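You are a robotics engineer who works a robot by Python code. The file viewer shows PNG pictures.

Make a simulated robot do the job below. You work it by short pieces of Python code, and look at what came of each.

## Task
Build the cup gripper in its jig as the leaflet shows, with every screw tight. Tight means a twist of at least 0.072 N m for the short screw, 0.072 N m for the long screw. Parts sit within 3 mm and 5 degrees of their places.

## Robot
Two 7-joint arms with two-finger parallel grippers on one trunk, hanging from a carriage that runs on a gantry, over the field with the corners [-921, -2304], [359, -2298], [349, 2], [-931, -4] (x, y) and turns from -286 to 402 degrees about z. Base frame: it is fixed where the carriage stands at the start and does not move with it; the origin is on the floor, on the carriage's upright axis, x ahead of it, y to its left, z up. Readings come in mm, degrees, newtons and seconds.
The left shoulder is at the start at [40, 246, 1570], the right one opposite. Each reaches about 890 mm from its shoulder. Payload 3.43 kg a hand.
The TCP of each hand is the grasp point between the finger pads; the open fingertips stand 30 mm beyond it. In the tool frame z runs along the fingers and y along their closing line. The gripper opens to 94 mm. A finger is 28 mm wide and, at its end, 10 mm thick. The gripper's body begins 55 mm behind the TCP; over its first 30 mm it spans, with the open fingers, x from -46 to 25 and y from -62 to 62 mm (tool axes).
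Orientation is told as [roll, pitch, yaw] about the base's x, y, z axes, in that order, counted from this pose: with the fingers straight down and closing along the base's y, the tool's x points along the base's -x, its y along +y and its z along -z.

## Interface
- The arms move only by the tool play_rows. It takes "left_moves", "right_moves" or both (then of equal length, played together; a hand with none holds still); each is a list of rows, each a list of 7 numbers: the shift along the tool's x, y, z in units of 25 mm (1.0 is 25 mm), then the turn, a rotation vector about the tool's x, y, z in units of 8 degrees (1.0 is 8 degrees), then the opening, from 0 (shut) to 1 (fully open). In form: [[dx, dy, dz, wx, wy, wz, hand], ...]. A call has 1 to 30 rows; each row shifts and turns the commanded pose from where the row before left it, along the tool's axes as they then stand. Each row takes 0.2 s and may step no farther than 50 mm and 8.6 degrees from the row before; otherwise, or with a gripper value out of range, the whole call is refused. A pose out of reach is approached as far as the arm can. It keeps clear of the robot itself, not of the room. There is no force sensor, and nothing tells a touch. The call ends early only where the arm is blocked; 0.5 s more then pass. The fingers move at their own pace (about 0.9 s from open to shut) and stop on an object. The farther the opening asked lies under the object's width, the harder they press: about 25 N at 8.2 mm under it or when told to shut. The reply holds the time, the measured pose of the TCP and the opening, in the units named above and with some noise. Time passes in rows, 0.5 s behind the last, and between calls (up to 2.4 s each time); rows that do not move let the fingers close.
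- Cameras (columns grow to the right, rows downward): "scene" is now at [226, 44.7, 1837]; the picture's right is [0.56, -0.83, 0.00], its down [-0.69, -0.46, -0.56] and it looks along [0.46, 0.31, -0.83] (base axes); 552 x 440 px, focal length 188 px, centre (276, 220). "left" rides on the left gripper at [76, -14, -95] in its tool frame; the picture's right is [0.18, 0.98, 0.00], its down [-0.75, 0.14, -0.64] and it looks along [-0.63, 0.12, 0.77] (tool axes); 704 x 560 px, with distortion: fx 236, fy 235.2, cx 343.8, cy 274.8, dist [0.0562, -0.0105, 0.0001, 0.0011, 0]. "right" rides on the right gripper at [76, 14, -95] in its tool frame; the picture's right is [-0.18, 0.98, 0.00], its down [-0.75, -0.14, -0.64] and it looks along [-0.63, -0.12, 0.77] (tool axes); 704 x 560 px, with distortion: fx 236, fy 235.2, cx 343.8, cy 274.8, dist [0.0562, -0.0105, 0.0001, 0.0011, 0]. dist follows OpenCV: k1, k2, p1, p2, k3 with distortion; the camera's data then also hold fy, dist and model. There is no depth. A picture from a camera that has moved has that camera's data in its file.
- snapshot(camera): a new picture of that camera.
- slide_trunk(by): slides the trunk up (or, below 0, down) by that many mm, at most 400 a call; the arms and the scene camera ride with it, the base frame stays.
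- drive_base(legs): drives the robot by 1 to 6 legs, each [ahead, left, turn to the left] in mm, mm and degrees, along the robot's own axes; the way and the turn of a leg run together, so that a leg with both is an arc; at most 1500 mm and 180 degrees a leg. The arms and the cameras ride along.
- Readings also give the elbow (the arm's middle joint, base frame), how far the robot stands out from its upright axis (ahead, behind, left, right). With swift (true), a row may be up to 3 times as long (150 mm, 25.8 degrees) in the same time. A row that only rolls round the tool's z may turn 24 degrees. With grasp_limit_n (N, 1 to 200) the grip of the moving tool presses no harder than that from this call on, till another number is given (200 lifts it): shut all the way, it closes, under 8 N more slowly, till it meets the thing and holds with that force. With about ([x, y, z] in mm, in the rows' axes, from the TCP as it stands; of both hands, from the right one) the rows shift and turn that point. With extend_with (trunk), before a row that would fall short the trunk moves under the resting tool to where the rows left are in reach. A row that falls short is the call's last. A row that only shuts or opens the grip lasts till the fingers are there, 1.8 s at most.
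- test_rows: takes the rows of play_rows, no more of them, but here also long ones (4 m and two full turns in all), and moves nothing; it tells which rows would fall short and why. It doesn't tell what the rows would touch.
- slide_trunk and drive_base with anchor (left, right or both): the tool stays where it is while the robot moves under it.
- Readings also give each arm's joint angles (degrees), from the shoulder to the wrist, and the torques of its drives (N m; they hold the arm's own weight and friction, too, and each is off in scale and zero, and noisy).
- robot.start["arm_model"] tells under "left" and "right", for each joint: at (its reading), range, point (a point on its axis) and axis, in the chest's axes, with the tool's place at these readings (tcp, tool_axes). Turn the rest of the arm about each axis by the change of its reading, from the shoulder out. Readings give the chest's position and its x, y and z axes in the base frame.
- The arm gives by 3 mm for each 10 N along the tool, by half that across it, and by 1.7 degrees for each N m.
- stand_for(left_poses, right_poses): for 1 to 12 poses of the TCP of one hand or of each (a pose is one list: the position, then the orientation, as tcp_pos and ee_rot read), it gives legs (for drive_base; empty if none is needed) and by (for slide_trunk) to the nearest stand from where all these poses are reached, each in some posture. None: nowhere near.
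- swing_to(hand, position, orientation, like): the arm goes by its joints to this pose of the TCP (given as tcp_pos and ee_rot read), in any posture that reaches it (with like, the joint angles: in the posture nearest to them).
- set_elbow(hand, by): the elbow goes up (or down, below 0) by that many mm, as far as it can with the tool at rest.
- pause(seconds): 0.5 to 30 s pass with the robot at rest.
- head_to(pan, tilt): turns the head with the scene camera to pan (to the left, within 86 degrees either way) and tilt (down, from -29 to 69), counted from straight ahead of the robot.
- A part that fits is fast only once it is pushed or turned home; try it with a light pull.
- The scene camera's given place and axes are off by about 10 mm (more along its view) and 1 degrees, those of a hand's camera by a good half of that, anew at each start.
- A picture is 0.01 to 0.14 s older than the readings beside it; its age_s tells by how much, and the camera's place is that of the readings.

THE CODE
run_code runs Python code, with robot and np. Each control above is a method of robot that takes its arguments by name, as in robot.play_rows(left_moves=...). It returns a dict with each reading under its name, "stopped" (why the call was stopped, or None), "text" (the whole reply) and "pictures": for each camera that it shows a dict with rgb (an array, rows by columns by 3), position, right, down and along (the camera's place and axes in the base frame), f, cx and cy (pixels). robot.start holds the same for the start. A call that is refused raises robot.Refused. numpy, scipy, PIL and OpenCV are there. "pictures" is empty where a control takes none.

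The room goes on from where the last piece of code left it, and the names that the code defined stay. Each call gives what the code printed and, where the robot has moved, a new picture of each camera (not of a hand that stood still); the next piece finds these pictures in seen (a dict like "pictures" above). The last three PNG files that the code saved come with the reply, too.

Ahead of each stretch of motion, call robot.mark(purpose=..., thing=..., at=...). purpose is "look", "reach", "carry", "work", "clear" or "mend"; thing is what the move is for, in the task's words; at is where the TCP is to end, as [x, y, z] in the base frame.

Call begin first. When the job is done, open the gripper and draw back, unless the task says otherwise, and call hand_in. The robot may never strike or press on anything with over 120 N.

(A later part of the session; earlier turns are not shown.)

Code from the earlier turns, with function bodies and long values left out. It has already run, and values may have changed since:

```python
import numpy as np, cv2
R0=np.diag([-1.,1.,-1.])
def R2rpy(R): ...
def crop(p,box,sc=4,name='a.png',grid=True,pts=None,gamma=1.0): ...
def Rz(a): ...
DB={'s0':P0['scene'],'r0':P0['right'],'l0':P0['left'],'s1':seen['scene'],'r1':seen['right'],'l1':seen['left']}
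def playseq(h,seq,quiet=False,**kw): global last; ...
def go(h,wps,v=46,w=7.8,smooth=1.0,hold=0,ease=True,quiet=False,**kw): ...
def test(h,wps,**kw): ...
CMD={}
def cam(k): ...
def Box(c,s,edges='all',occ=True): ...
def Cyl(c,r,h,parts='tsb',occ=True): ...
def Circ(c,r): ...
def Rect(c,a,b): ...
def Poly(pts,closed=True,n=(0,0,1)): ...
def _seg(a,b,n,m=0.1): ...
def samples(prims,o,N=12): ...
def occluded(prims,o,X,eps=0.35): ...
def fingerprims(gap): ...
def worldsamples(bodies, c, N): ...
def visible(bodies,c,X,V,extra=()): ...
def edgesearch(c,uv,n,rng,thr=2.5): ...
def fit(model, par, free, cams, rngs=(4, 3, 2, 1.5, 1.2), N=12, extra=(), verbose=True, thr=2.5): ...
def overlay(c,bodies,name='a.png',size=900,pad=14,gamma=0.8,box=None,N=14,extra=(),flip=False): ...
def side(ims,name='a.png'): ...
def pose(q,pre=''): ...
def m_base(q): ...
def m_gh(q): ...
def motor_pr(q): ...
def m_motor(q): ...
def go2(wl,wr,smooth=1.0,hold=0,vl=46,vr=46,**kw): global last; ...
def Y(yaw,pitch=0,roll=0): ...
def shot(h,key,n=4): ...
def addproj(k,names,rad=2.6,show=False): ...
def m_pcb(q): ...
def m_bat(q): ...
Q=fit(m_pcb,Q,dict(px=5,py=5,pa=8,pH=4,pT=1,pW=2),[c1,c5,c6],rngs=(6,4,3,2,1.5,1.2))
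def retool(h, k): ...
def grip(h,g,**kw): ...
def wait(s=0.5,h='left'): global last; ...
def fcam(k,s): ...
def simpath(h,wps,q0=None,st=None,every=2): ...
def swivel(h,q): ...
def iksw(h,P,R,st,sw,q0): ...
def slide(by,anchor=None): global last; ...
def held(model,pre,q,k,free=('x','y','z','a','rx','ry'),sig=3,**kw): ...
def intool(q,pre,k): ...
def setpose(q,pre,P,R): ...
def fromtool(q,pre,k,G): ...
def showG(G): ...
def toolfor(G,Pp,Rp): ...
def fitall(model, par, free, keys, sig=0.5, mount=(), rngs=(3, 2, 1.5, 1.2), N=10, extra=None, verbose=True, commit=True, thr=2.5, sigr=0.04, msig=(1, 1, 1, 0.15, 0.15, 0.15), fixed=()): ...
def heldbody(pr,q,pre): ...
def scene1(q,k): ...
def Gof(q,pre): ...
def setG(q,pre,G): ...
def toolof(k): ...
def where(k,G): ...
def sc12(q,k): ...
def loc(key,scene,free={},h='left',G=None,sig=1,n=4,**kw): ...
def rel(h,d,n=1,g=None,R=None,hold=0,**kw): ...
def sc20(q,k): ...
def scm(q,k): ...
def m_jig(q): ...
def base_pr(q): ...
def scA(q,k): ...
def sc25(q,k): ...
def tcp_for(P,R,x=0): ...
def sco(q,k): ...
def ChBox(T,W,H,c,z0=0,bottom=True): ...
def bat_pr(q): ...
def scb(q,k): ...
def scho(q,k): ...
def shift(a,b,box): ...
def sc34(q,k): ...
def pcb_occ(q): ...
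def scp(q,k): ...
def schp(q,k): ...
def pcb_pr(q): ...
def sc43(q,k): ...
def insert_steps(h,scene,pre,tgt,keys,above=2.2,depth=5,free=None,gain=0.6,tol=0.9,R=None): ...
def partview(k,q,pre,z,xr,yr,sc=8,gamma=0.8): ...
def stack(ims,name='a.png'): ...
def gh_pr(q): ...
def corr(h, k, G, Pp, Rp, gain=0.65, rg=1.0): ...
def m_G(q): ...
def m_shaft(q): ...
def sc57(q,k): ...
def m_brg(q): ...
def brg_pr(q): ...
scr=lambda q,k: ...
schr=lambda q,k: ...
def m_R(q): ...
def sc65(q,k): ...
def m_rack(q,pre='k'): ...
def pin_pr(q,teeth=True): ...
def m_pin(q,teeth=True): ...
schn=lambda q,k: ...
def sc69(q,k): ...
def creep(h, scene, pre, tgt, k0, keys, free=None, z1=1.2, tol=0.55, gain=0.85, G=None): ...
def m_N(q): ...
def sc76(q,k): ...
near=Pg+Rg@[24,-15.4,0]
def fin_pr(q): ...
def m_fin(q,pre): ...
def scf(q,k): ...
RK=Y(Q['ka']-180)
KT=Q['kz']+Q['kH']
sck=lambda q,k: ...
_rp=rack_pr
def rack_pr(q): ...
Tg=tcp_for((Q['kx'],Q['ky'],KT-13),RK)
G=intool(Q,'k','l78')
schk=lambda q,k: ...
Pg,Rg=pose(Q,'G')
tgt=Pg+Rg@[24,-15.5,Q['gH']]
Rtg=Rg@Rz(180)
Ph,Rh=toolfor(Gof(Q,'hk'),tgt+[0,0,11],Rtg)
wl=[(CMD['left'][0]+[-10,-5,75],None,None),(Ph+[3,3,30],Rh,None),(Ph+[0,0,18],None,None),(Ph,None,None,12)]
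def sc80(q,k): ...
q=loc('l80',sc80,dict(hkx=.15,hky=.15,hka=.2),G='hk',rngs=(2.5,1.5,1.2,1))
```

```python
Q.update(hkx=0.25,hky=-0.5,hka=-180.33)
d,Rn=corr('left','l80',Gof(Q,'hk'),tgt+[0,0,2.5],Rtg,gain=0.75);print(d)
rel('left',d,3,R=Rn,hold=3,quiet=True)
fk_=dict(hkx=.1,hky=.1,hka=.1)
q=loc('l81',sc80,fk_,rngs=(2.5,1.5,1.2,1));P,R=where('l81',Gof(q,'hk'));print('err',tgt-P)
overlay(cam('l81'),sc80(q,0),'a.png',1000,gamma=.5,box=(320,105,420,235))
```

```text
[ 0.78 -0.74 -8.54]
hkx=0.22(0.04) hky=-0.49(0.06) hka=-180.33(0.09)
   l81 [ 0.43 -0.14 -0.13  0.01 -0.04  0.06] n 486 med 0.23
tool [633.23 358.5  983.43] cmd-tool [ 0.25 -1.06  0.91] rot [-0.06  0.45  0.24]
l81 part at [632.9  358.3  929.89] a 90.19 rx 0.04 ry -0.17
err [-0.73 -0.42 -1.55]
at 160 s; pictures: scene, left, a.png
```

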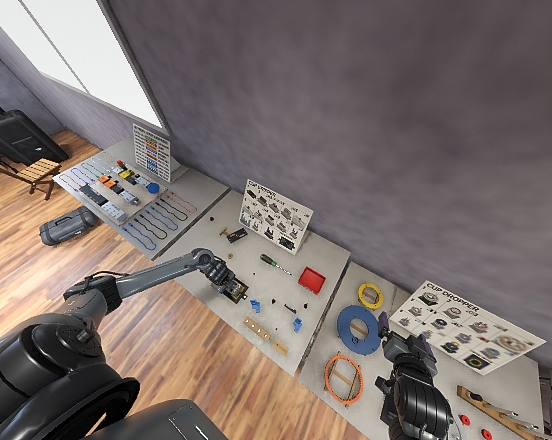

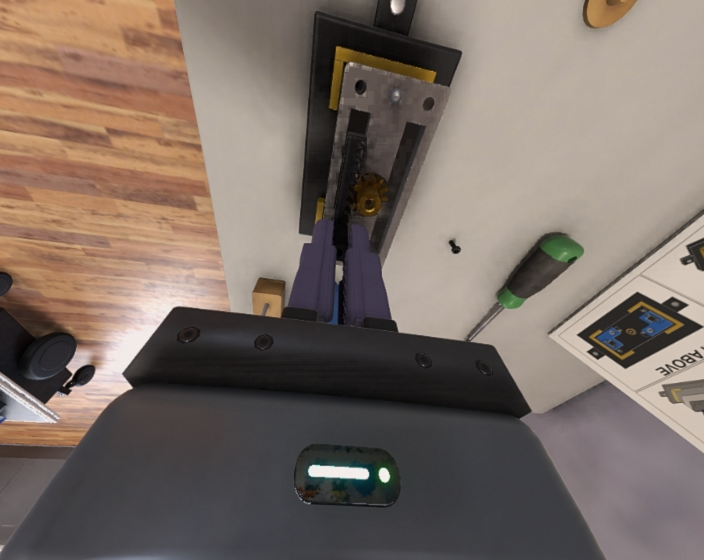

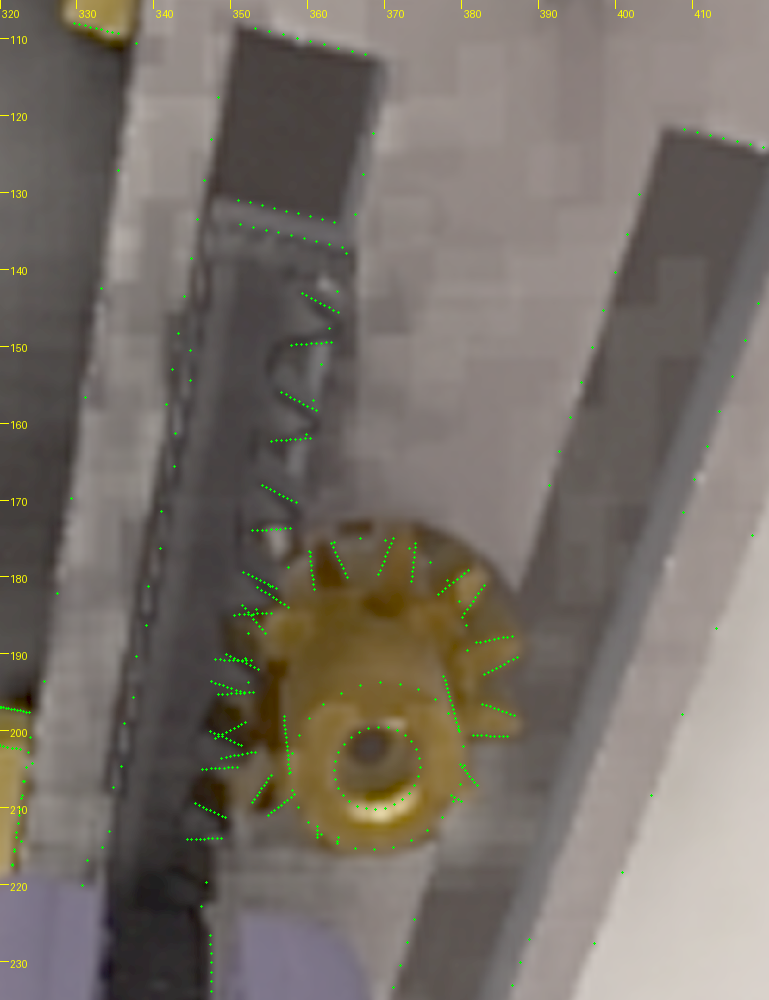

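```python
q=dict(Q);q['_tool']=toolof('l81')
overlay(cam('l81'),sc80(q,'l81'),'a.png',size=1000,box=(200,130,520,400))
crop(DB['l81'],(200,130,520,400),3.2,'b.png',gamma=0.8)
print(tgt,CMD['left'][0],toolof('l81')[0]); where('l81',Gof(Q,'hk'))
```

```text
[632.17 357.88 928.34] [633.48 357.44 984.34] [633.23 358.5  983.43]
l81 part at [632.89 358.28 929.89] a 90.19 rx 0.04 ry -0.17
at 160 s; pictures: a.png, b.png
```

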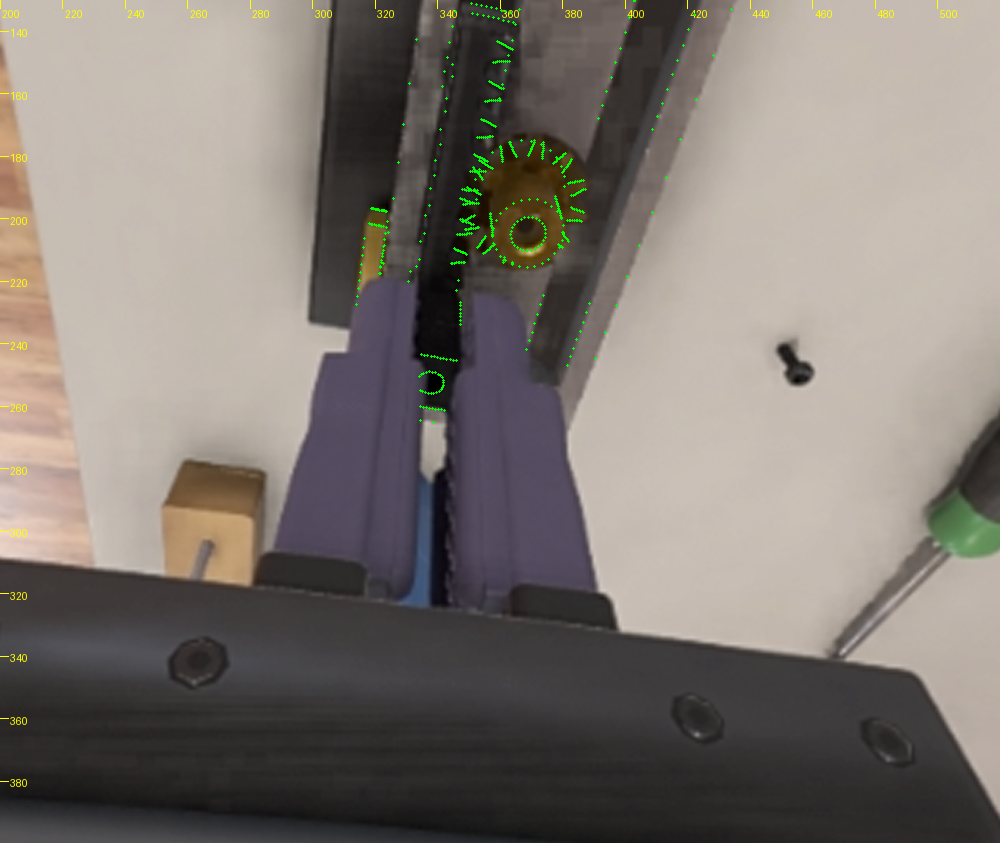

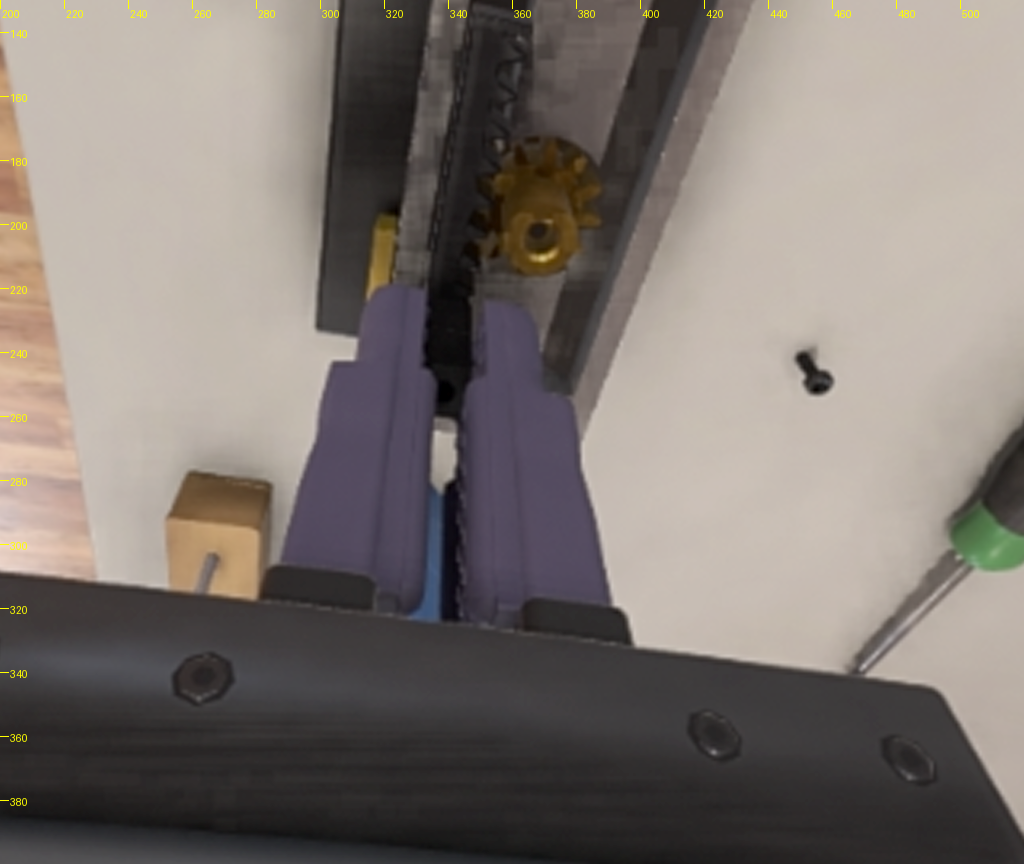

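```python
h='left'
P0,Rc,g=CMD[h]
d=np.array([-0.65,-0.15])
seq=[(P0+[d[0],d[1],dz],Rc,g) for dz in (-0.5,-2,-4,-6.5)]
playseq(h,seq+[seq[-1]]*2)
q=loc('l82',sc80,{'hkx':.3,'hky':.2,'hkz':.2},G='hk')
overlay(cam('l82'),sc80(q,'l82'),'a.png',size=900,box=(260,120,440,290))
```

```text
left t=161.4 stop=None P=[632.2 358.3 977.5] rpy=[-0.1, -0.4, -89.5] gap=9.2 dP=[-0.63  1.01 -0.34] dR=[-0.37 -0.19 -0.27]
   q=[-3.3, 47.3, -28.6, 90.8, -57.8, -42.7, -1.4] tq=[6.08, 14.62, 5.71, 6.2, 0.06, 0.1, 0.0] chestz=1598.2
hkx=0.28(0.07) hky=-0.65(0.06) hkz=-53.64(0.15)
   l82 [ 0.39  0.54 -0.14  0.03 -0.06  0.03] n 498 med 0.20
tool [632.93 358.17 976.96] cmd-tool [-0.1  -0.89  0.88] rot [0.29 0.08 0.26]
l82 part at [632.09 357.59 923.33] a 90.17 rx -0.32 ry 0.21
at 161 s; pictures: scene, left, a.png
```

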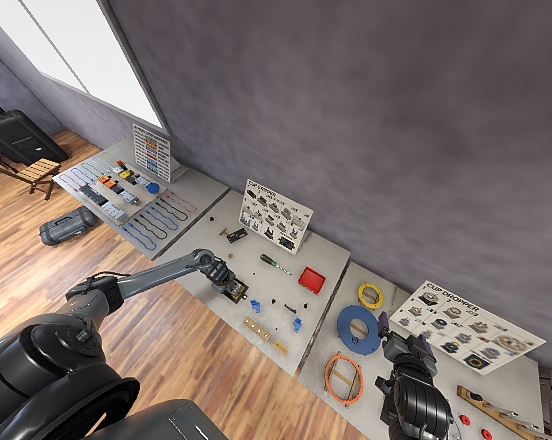

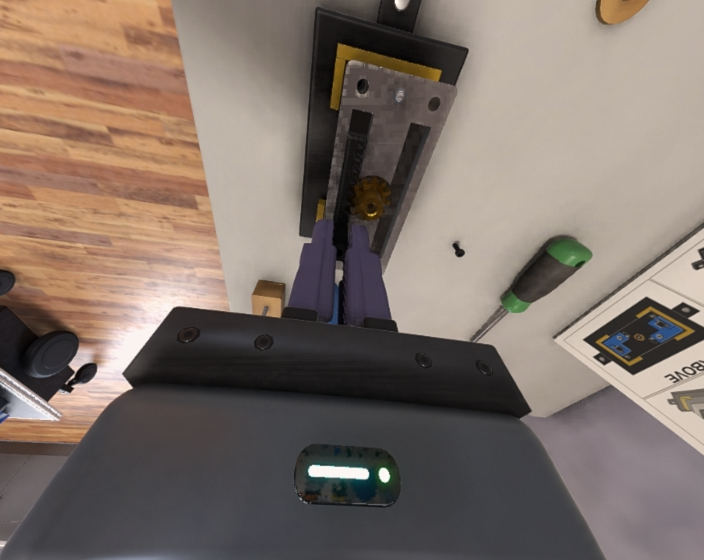

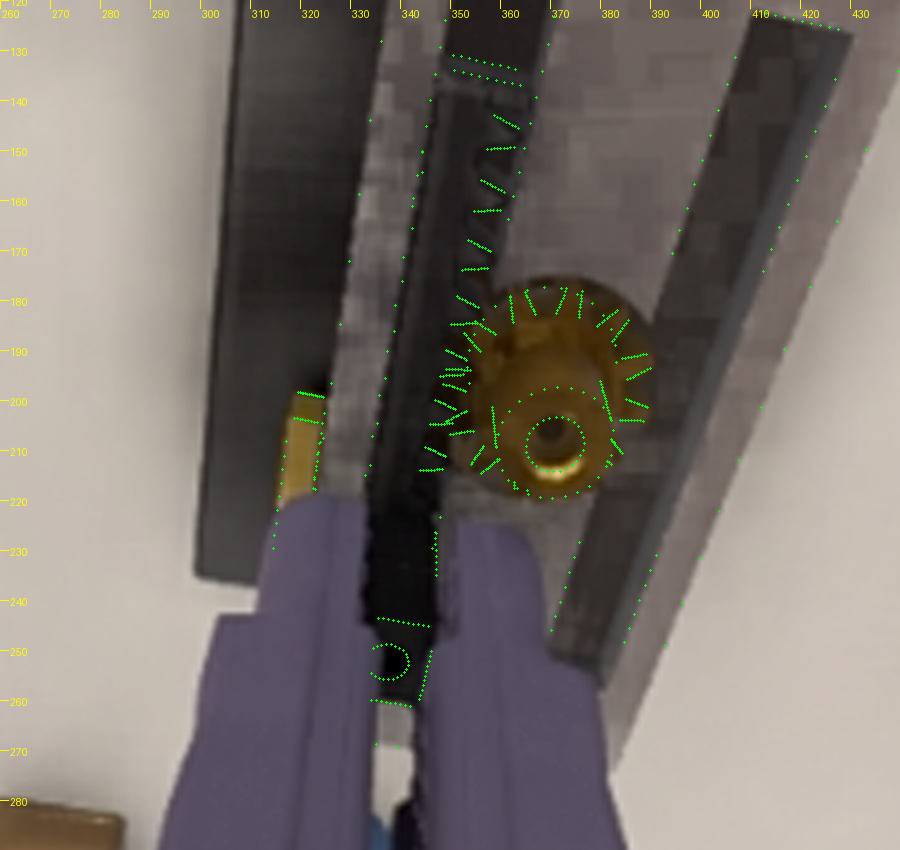

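```python
rel(h,(0.1,0.2,-5.6),2,hold=2)
q=loc('l83',sc80,{'hkx':.3,'hky':.2,'hkz':.3,'hkry':.5},G='hk')
overlay(cam('l83'),sc80(q,'l83'),'a.png',size=900,box=(260,120,440,290))
```

```text
left t=162.3 stop=None P=[632.1 359.7 972.7] rpy=[-0.2, -0.3, -89.5] gap=9.2 dP=[-0.83  2.21  0.46] dR=[-0.27 -0.09 -0.27]
   q=[-3.2, 46.9, -29.0, 90.0, -57.1, -42.8, -2.2] tq=[5.75, 13.67, 5.15, 5.76, 0.18, -0.14, 0.03] chestz=1598.3
hkx=-0.07(0.11) hky=-0.66(0.06) hkz=-53.49(0.22) hkry=-0.09(0.33)
   l83 [ 1.03  0.47  0.28  0.03 -0.04  0.04] n 503 med 0.24
tool [633.16 358.6  973.18] cmd-tool [-0.24 -1.11 -0.94] rot [ 0.09 -0.04  0.25]
l83 part at [632.2  358.56 919.69] a 90.19 rx -0.21 ry 0.32
at 162 s; pictures: scene, left, a.png
```

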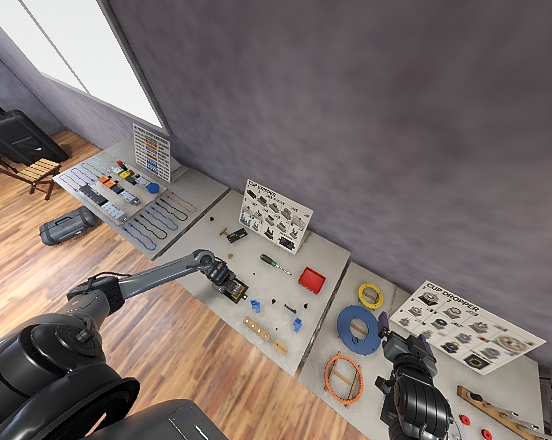

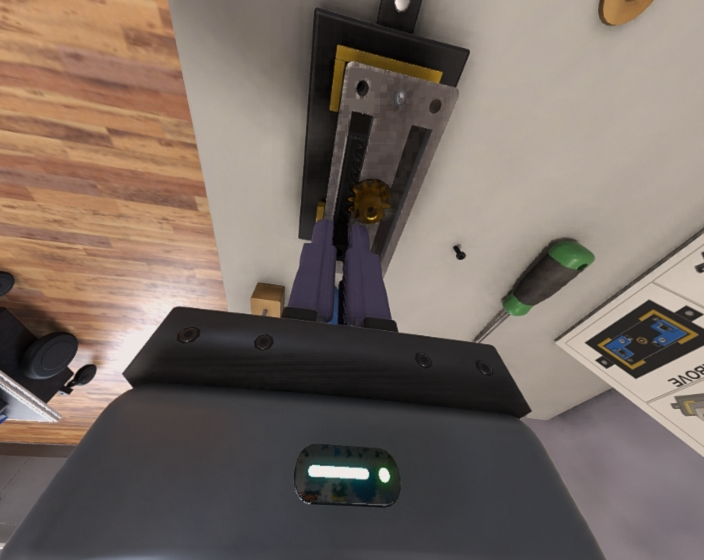

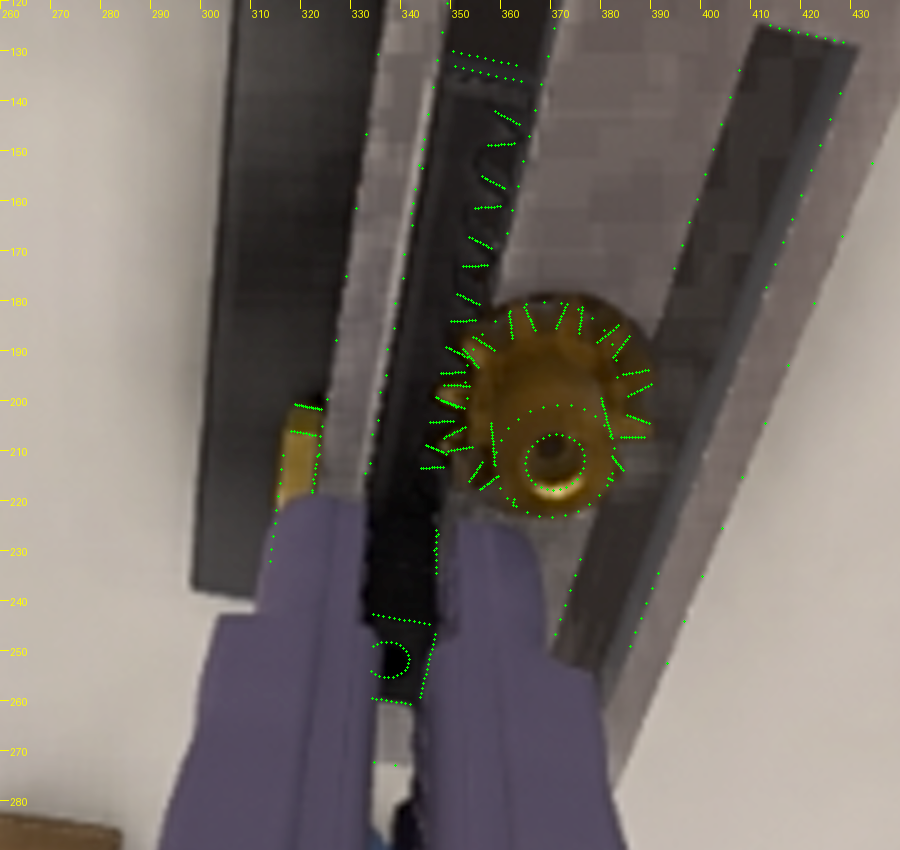

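```python
robot.mark(purpose='clear',thing='first rack',at=[633,357.5,1015])
grip(h,18,quiet=True)
P0=CMD[h][0].copy()
rel(h,(0,0,22),2,quiet=True)
shot(h,'l84')
q=dict(Q);q.update(Kx=632.2,Ky=358.2,Kz=919.3,Ka=90.12)
sc84=lambda q,k:m_jig(q)+m_G(q)+m_N(q)+m_rack(q,'K')
q=fitall(sc84,q,{'Kx':.5,'Ky':1,'Kz':1,'Ka':.5,'Na':5},['l84'],sig=1)
overlay(cam('l84'),sc84(q,'l84'),'a.png',size=900,box=(260,110,440,290))
crop(DB['l84'],(260,110,440,290),5,'b.png',gamma=0.6)
```

```text
Kx=632.40(0.07) Ky=358.58(0.10) Kz=919.79(0.26) Ka=90.84(0.18) Na=0.55(0.19)
   l84 [ 0.59  0.27 -0.27  0.02 -0.03  0.01] n 596 med 0.21
at 164 s; pictures: scene, left, a.png, b.png
```

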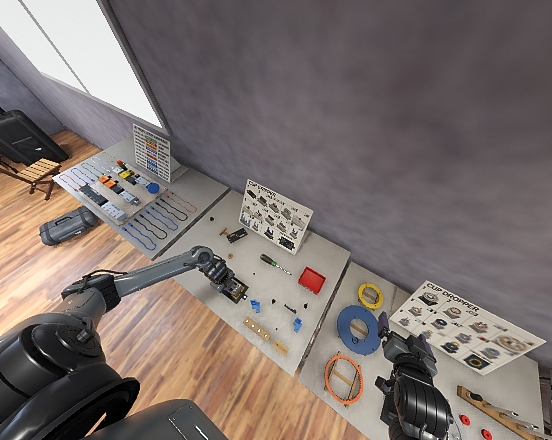

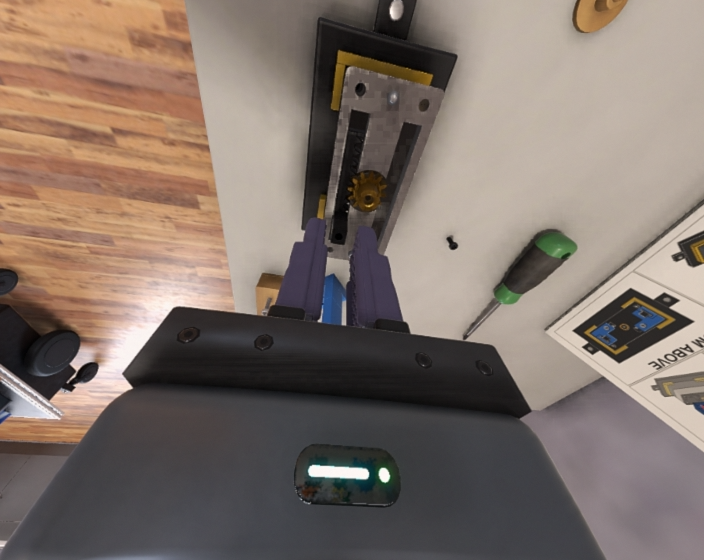

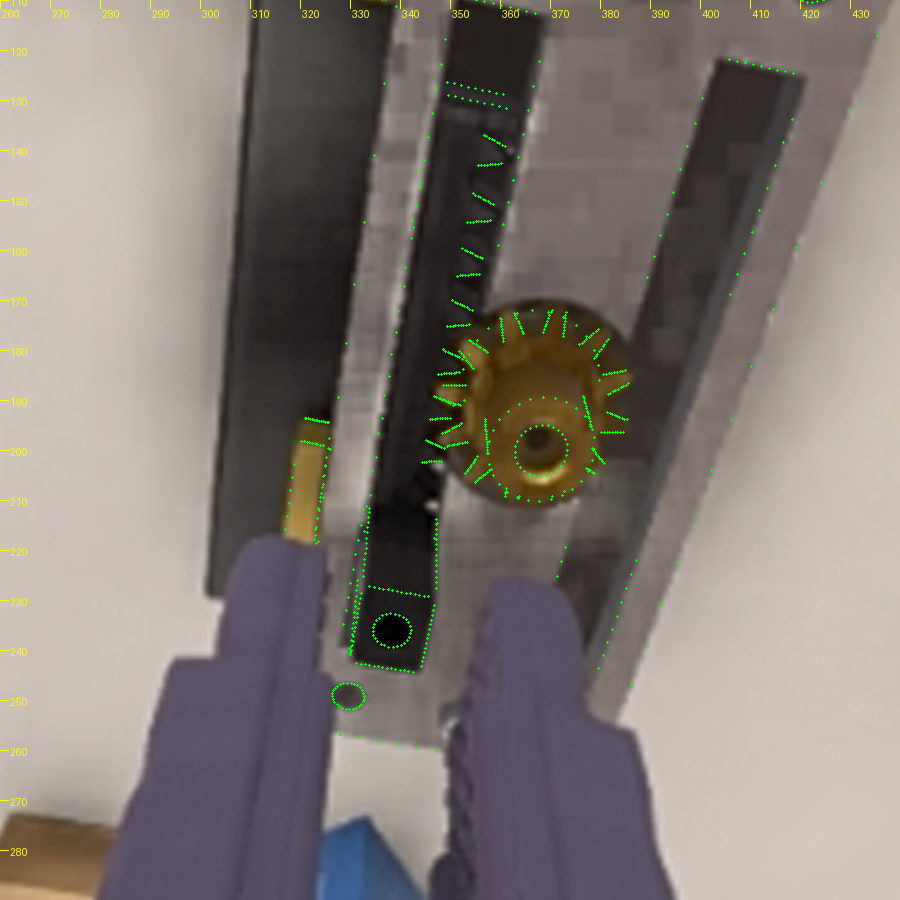

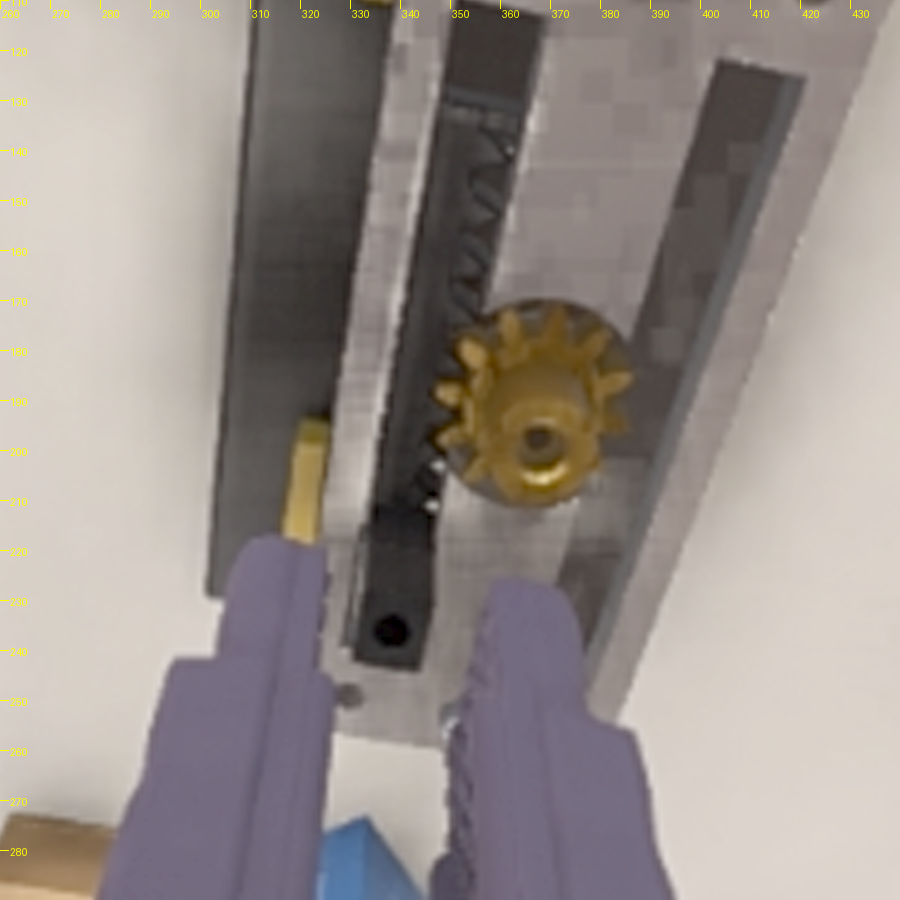

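```python
for k_ in 'Kx Ky Kz Ka Na'.split(): Q[k_]=q[k_]
Q['Kz']=919.5;Q['Ka']=90.3
Rk=Y(-89.8)
Pk=tcp_for([Q['k2x'],Q['k2y']+0.8,848.3+21.5],Rk)
print(Pk)
robot.mark(purpose='reach',thing='second rack',at=[float(x) for x in Pk])
wps=[(CMD[h][0]+[3,-10,22],Rk,18),([722,70,1005],Rk,18),(Pk+[0,1,68],Rk,18)]
r=test(h,wps+[(Pk,Rk,18)])
```

```text
[729.45  43.44 901.8 ]
11 rows: every row is in reach
at 164 s; pictures: scene
```

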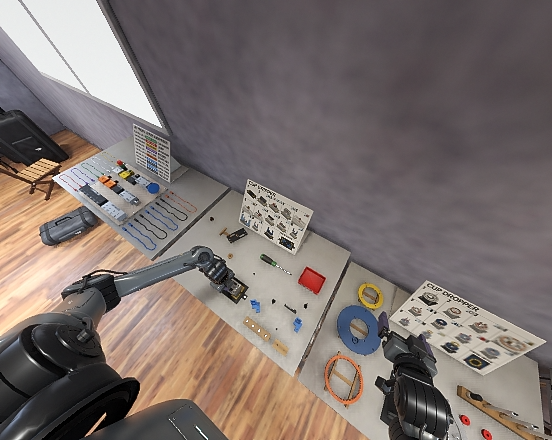

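```python
go(h,wps,hold=2)
shot(h,'l85')
sc85=lambda q,k:m_rack(q,'k2')+m_fin(q,'fB')
q=fitall(sc85,Q,{'k2x':2,'k2y':2,'k2a':2,'fBx':2,'fBy':2,'fBa':2},['l85'],sig=0.4)
overlay(cam('l85'),sc85(q,'l85'),'a.png',size=900,box=(240,140,440,320))
print('cmd-tool',CMD[h][0]-toolof('l85')[0])
```

```text
left t=166.4 stop=None P=[729.7  48.1 970.1] rpy=[0.1, -0.2, -89.9] gap=18.4 dP=[0.25 3.66 0.3 ] dR=[-0.2 -0.1 -0.1]
   q=[22.8, 9.1, -49.7, 65.4, -56.5, -62.2, 9.5] tq=[11.66, -3.9, 3.26, 8.81, 0.1, 0.1, 0.04] chestz=1600.1
k2x=728.48(0.39) k2y=42.86(0.40) k2a=89.28(0.23) fBx=669.49(0.41) fBy=-3.81(0.43) fBa=177.18(0.28)
   l85 [ 0.04 -0.02  0.24  0.01  0.    0.  ] n 269 med 0.18
cmd-tool [ 0.07 -1.97 -0.63]
at 166 s; pictures: scene, left, a.png
```

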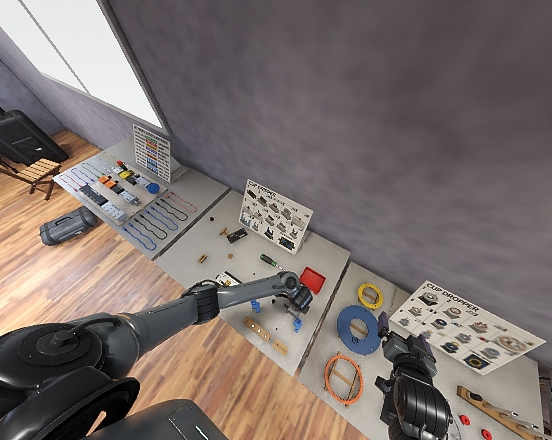

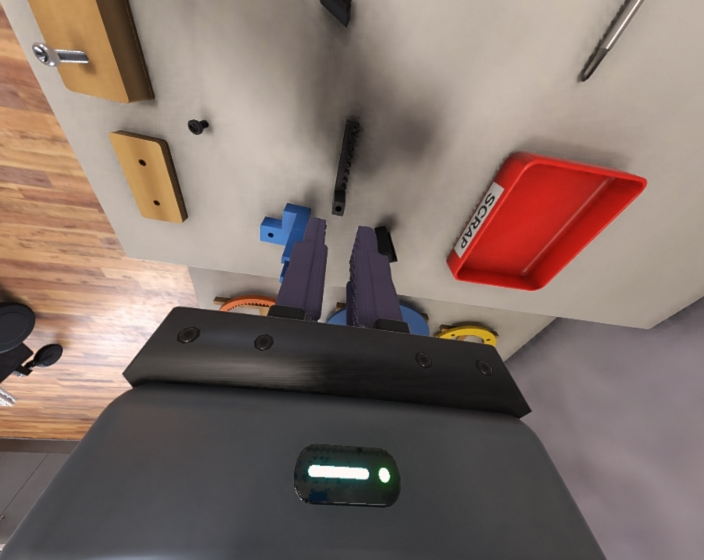

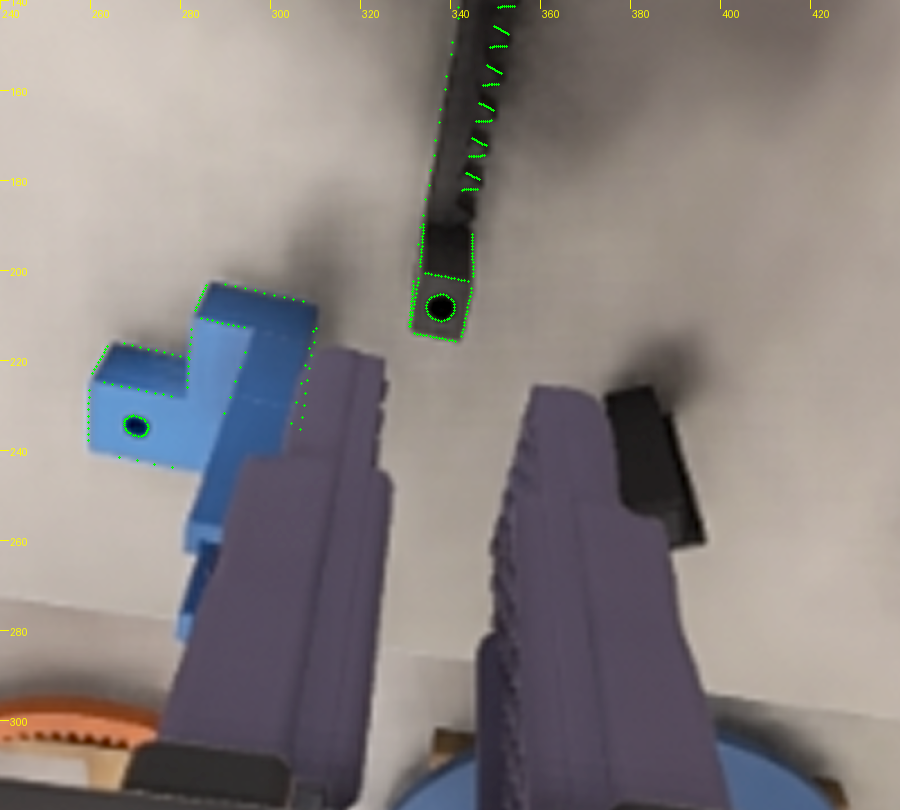

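```python
for k_ in 'k2x k2y k2a fBx fBy fBa'.split(): Q[k_]=q[k_]
Rk=Y(-90.4)
Pk=tcp_for([Q['k2x'],Q['k2y']+1.0,848.4+21.5],Rk)
go(h,[(Pk+[0.1,-1.3,0],Rk,18,30)],hold=1)
q=loc('l86',lambda q,k:m_rack(q,'k2')+m_fin(q,'fB'),{'k2x':.3,'k2y':.3,'k2a':.3})
showG(intool(q,'k2','l86'))
overlay(cam('l86'),sc85(q,'l86'),'a.png',size=900,box=(240,110,440,320))
```

```text
left t=167.7 stop=None P=[728.6  42.3 903.2] rpy=[0.3, -0.3, -90.4] gap=18.4 dP=[-0.36 -0.25  1.3 ] dR=[-0.3 -0.3  0. ]
   q=[25.8, 5.1, -58.8, 48.6, -40.6, -50.8, -1.2] tq=[11.74, -5.06, 3.03, 7.77, -0.12, -0.1, 0.06] chestz=1600.1
k2x=728.56(0.11) k2y=42.76(0.12) k2a=89.39(0.16)
   l86 [0.13 0.38 0.31 0.01 0.01 0.  ] n 251 med 0.17
tool [728.25  43.33 902.82] cmd-tool [ 0.71 -0.77 -0.92] rot [0.08 0.18 0.05]
in tool [-0.48  0.14 54.32] [  0.18  -0.08 179.85]
at 168 s; pictures: scene, left, a.png
```

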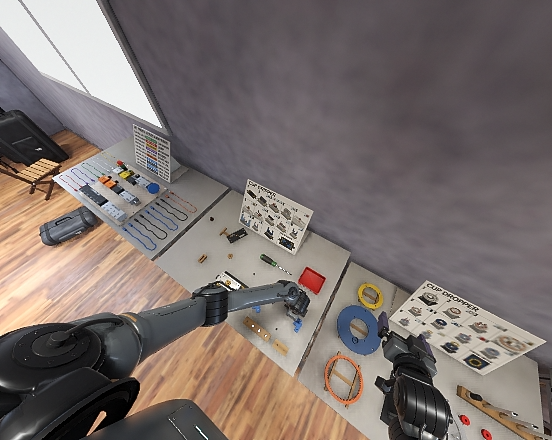

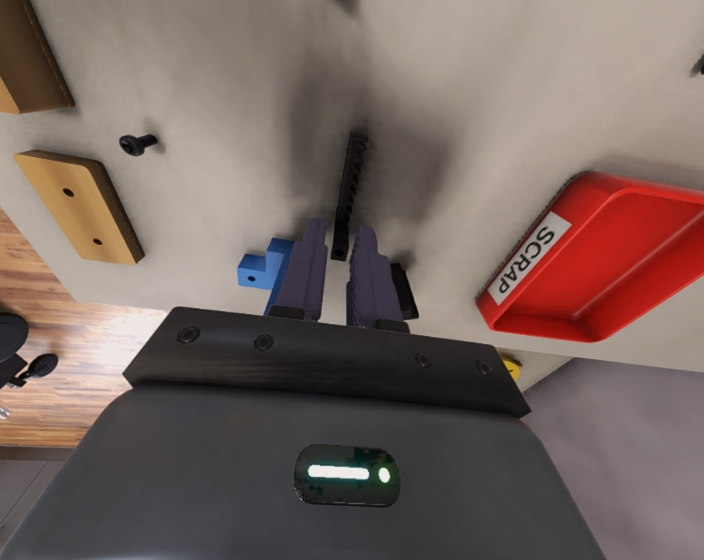

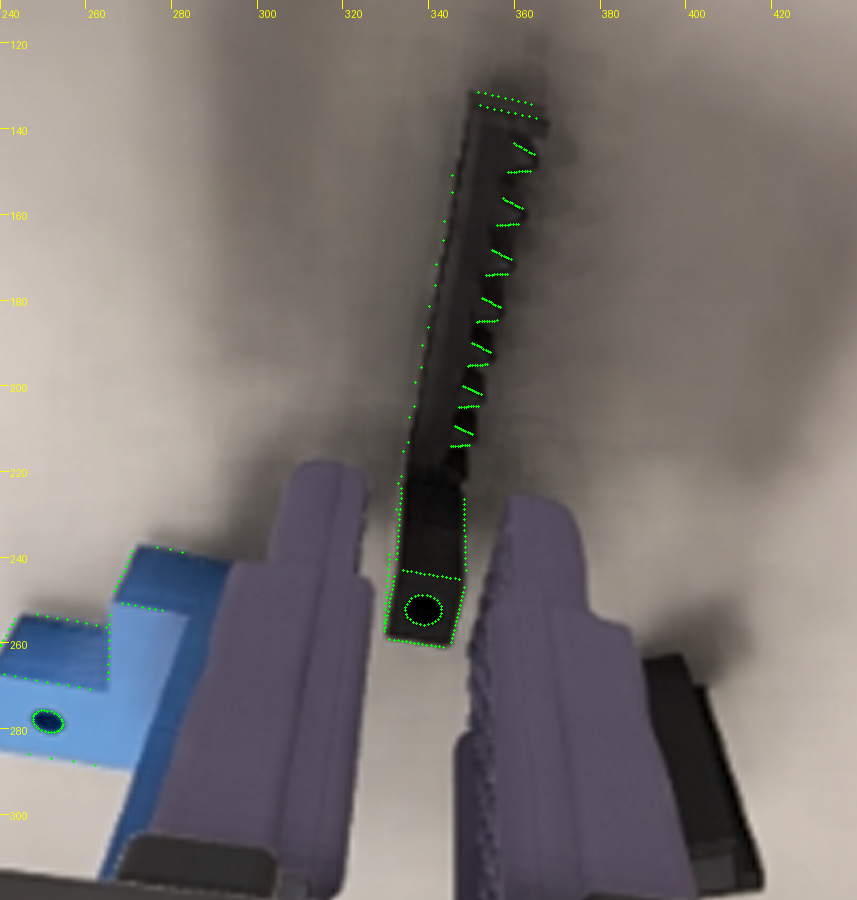

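```python
G=intool(q,'k2','l86')
grip(h,0,quiet=True);wait(0.5)
robot.mark(purpose='carry',thing='second rack',at=[663,406,973])
go(h,[(CMD[h][0]+[0,0,40],None,0,25),(CMD[h][0]+[0,6,100],None,0)],hold=1)
G=(np.array([G[0][0],-0.5,G[0][2]]),R0@Rz(-180.3));setG(Q,'hk',G)
q=loc('l87',schk,{'hkx':1,'hky':.5,'hkz':.7,'hka':1,'hkry':.7})
overlay(cam('l87'),schk(q,'l87'),'a.png',size=900,box=(260,110,420,280))
```

```text
left t=169.2 stop=None P=[728.3  42.3 903. ] rpy=[0.3, -0.3, -90.4] gap=9.2 dP=[-0.66 -0.25  1.1 ] dR=[-0.3 -0.3  0. ]
   q=[25.7, 5.1, -58.8, 48.6, -40.6, -50.8, -1.2] tq=[12.36, -5.46, 3.23, 7.55, -0.04, -0.04, 0.03] chestz=1600.0
left t=170.5 stop=None P=[ 727.9   48.7 1002.5] rpy=[0.3, -0.3, -90.3] gap=9.2 dP=[-1.06  0.15  0.6 ] dR=[-0.3 -0.3  0.1]
   q=[20.9, 8.9, -43.6, 71.3, -66.8, -67.5, 14.9] tq=[12.59, -5.12, 3.23, 8.8, 0.06, -0.16, 0.02] chestz=1600.0
hkx=0.53(0.11) hky=-0.45(0.11) hkz=-54.29(0.25) hka=179.68(0.21) hkry=0.61(0.38)
   l87 [ 0.  0.  0.  0. -0. -0.] n 133 med 0.19
tool [ 727.25   48.86 1001.81] cmd-tool [ 1.71 -0.31  0.09] rot [0.23 0.17 0.02]
at 171 s; pictures: scene, left, a.png
```

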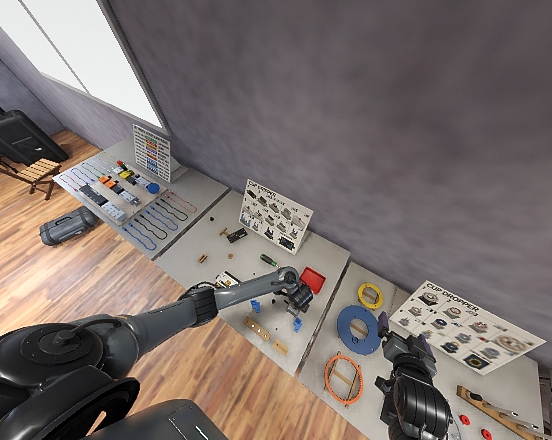

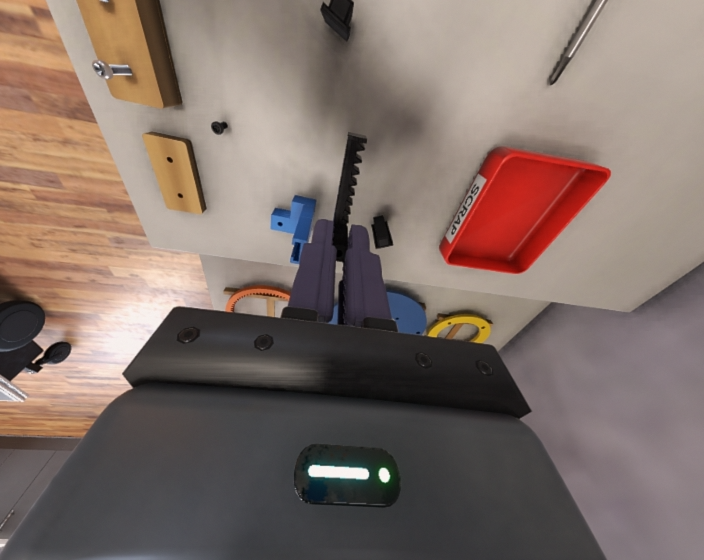

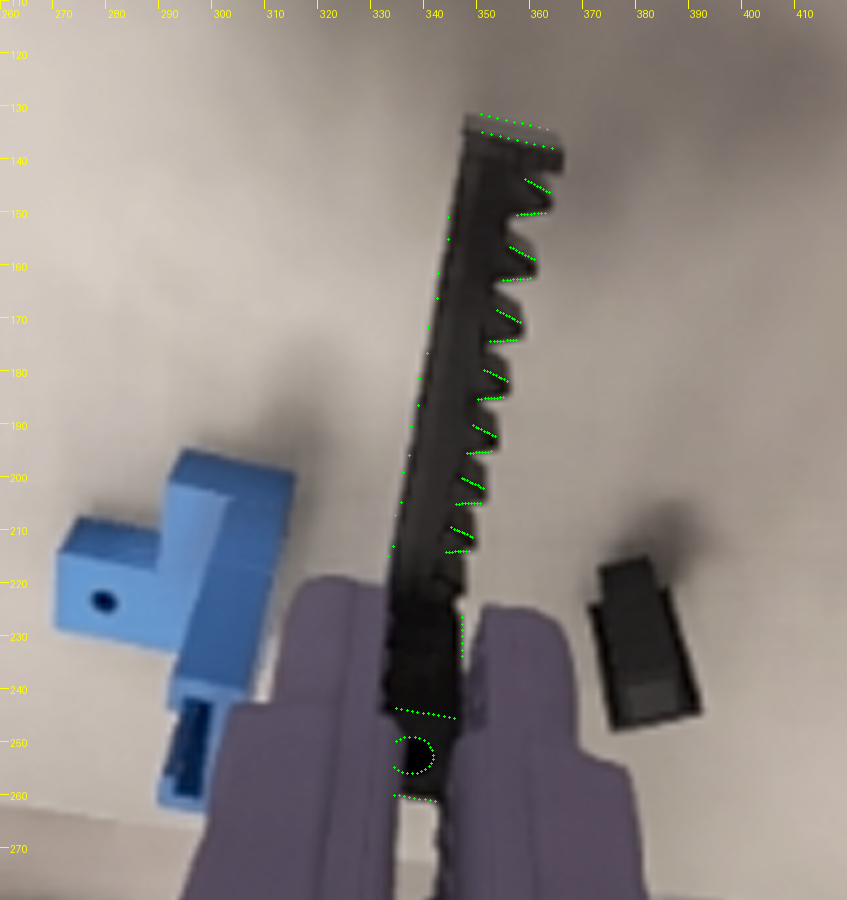

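```python
for k_ in 'hkx hky hka'.split(): Q[k_]=q[k_]
Q['hkz']=-54.3;Q['hkry']=0.2
Pg,Rg=pose(Q,'G')
tgt=Pg+Rg@[-23.9,15.45,Q['gH']];Rtg=Rg
Pt,Rt=toolfor(Gof(Q,'hk'),tgt,Rtg);print(tgt,Pt,R2rpy(Rt))
Rt=Y(R2rpy(Rt)[2])
wps=[([720,130,1020],Y(-45),0),([700,230,1028],Y(0),0),([680,330,1028],Y(45),0),(Pt+[0,0,35],Y(84),0),(Pt+[0.5,-0.5,8],Rt,0,20)]
test(h,wps+[(Pt+[0,0,-10],Rt,0)]);simpath(h,wps,every=4)
```

```text
[663.02 405.84 928.34] [662.57 405.12 982.64] [ 0.   -0.2  90.44]
26 rows: every row is in reach
1 [ 728.   55. 1003.] [  0.   0. -87.] [ 20.   9. -42.  71. -67. -69.  18.] 0.0 [ 515.  277. 1291.]
5 [ 722.  111. 1016.] [  0.   0. -56.] [ 10.   9. -24.  80. -71. -77.  38.] 0.0 [ 464.  285. 1274.]
9 [ 711.  175. 1024.] [  0.   0. -25.] [  1.   6.  -6.  88. -70. -84.  52.] 0.0 [ 412.  276. 1263.]
13 [ 697.  243. 1028.] [0. 0. 6.] [ -5.   2.   9.  94. -64. -87.  62.] 0.0 [ 375.  263. 1260.]
17 [ 684.  312. 1028.] [ 0.  0. 37.] [ -8.  -1.  21.  96. -56. -87.  71.] 0.0 [ 357.  253. 1260.]
21 [ 670.  373. 1022.] [ 0.  0. 68.] [ -9.  -2.  30.  96. -45. -86.  82.] 0.0 [ 352.  250. 1261.]
25 [663. 405. 991.] [ 0.  0. 90.] [ -9.   0.  30.  90. -33. -81.  93.] 0.0 [ 350.  265. 1261.]
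at 171 s; pictures: scene
```

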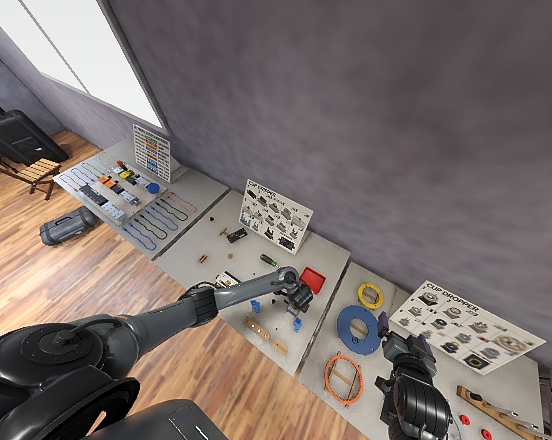

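```python
go(h,wps,hold=3)
sc88=lambda q,k:m_jig(q)+m_G(q)+m_N(q)+m_rack(q,'K')+[heldbody(rack_pr(q),q,'hk')]
q=loc('l88',sc88,{'hkx':.1,'hky':.1},G='hk')
P,_=where('l88',Gof(q,'hk'));print('err',tgt-P)
overlay(cam('l88'),sc88(q,'l88'),'a.png',size=1000,box=(270,40,490,290))
```

```text
left t=176.2 stop=None P=[662.3 405.6 991.5] rpy=[0.0, 0.2, 90.2] gap=9.2 dP=[-0.77  0.98  0.86] dR=[-0.2  -0.   -0.24]
   q=[-9.0, -1.4, 31.1, 91.0, -26.0, -81.9, 85.1] tq=[5.29, 5.15, 0.79, 10.71, -0.13, -0.06, 0.0] chestz=1598.4
hkx=0.86(0.03) hky=-0.47(0.06)
   l88 [ 1.42 -0.21  0.89 -0.04  0.02 -0.  ] n 655 med 0.28
tool [662.42 404.99 991.85] cmd-tool [ 0.65 -0.37 -1.21] rot [ 0.29 -0.01  0.16]
l88 part at [662.87 405.58 937.55] a -90.03 rx -0.49 ry 0.01
l88 part at [662.87 405.58 937.55] a -90.03 rx -0.49 ry 0.01
err [ 0.15  0.26 -9.21]
at 176 s; pictures: scene, left, a.png
```

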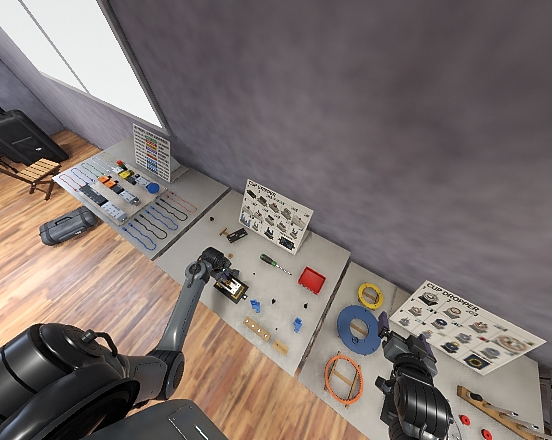

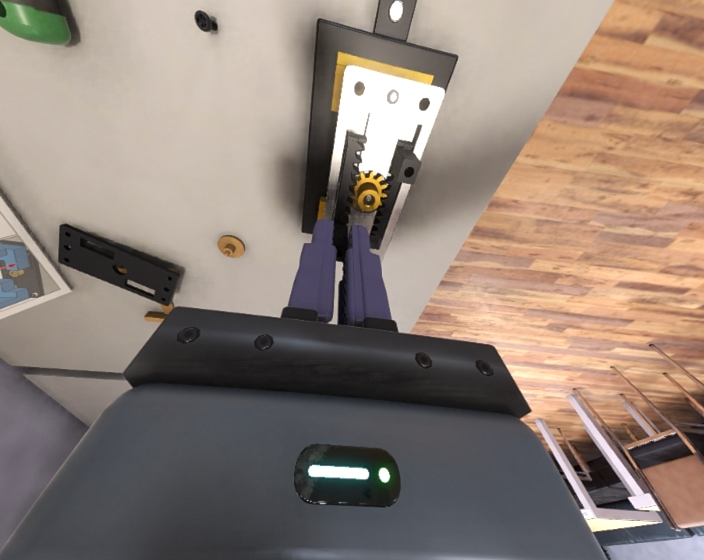

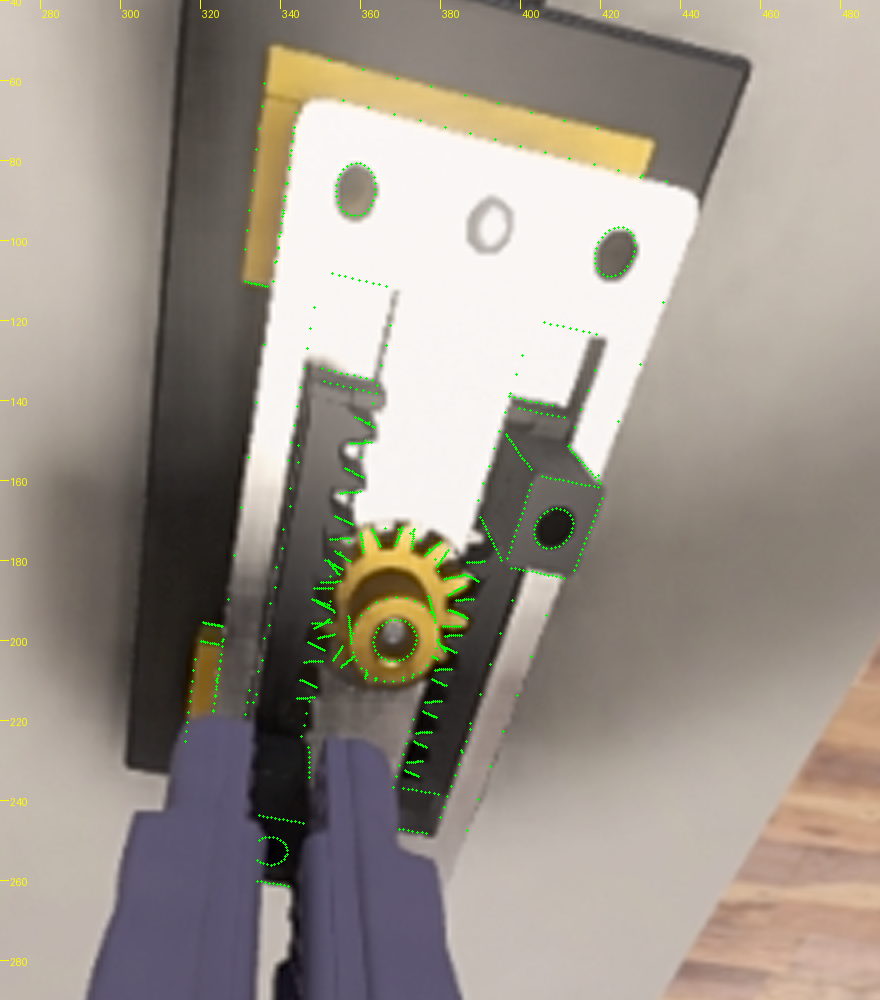

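```python
Q['hkx']=0.7
q,k=insert_steps(h,sc88,'hk',tgt,['l88','l89','l90'],above=1.5,depth=5,free={'hkx':.05,'hky':.05},tol=0.8)
overlay(cam(k),sc88(q,k),'a.png',size=900,box=(280,90,460,280))
```

```text
l88 part at [662.86 405.42 937.55] a -90.03 rx -0.49 ry 0.01
hkx=0.82(0.03) hky=-0.46(0.04)
   l89 [ 0.5  -0.69  0.53 -0.06  0.    0.  ] n 632 med 0.26
tool [662.63 406.08 983.98] cmd-tool [ 0.54 -1.2  -0.75] rot [ 0.25 -0.06  0.25]
l89 part at [663.03 406.65 929.68] a -90.12 rx -0.45 ry 0.06
err [-0.01 -0.81 -1.34]
at 178 s; pictures: scene, left, a.png
```

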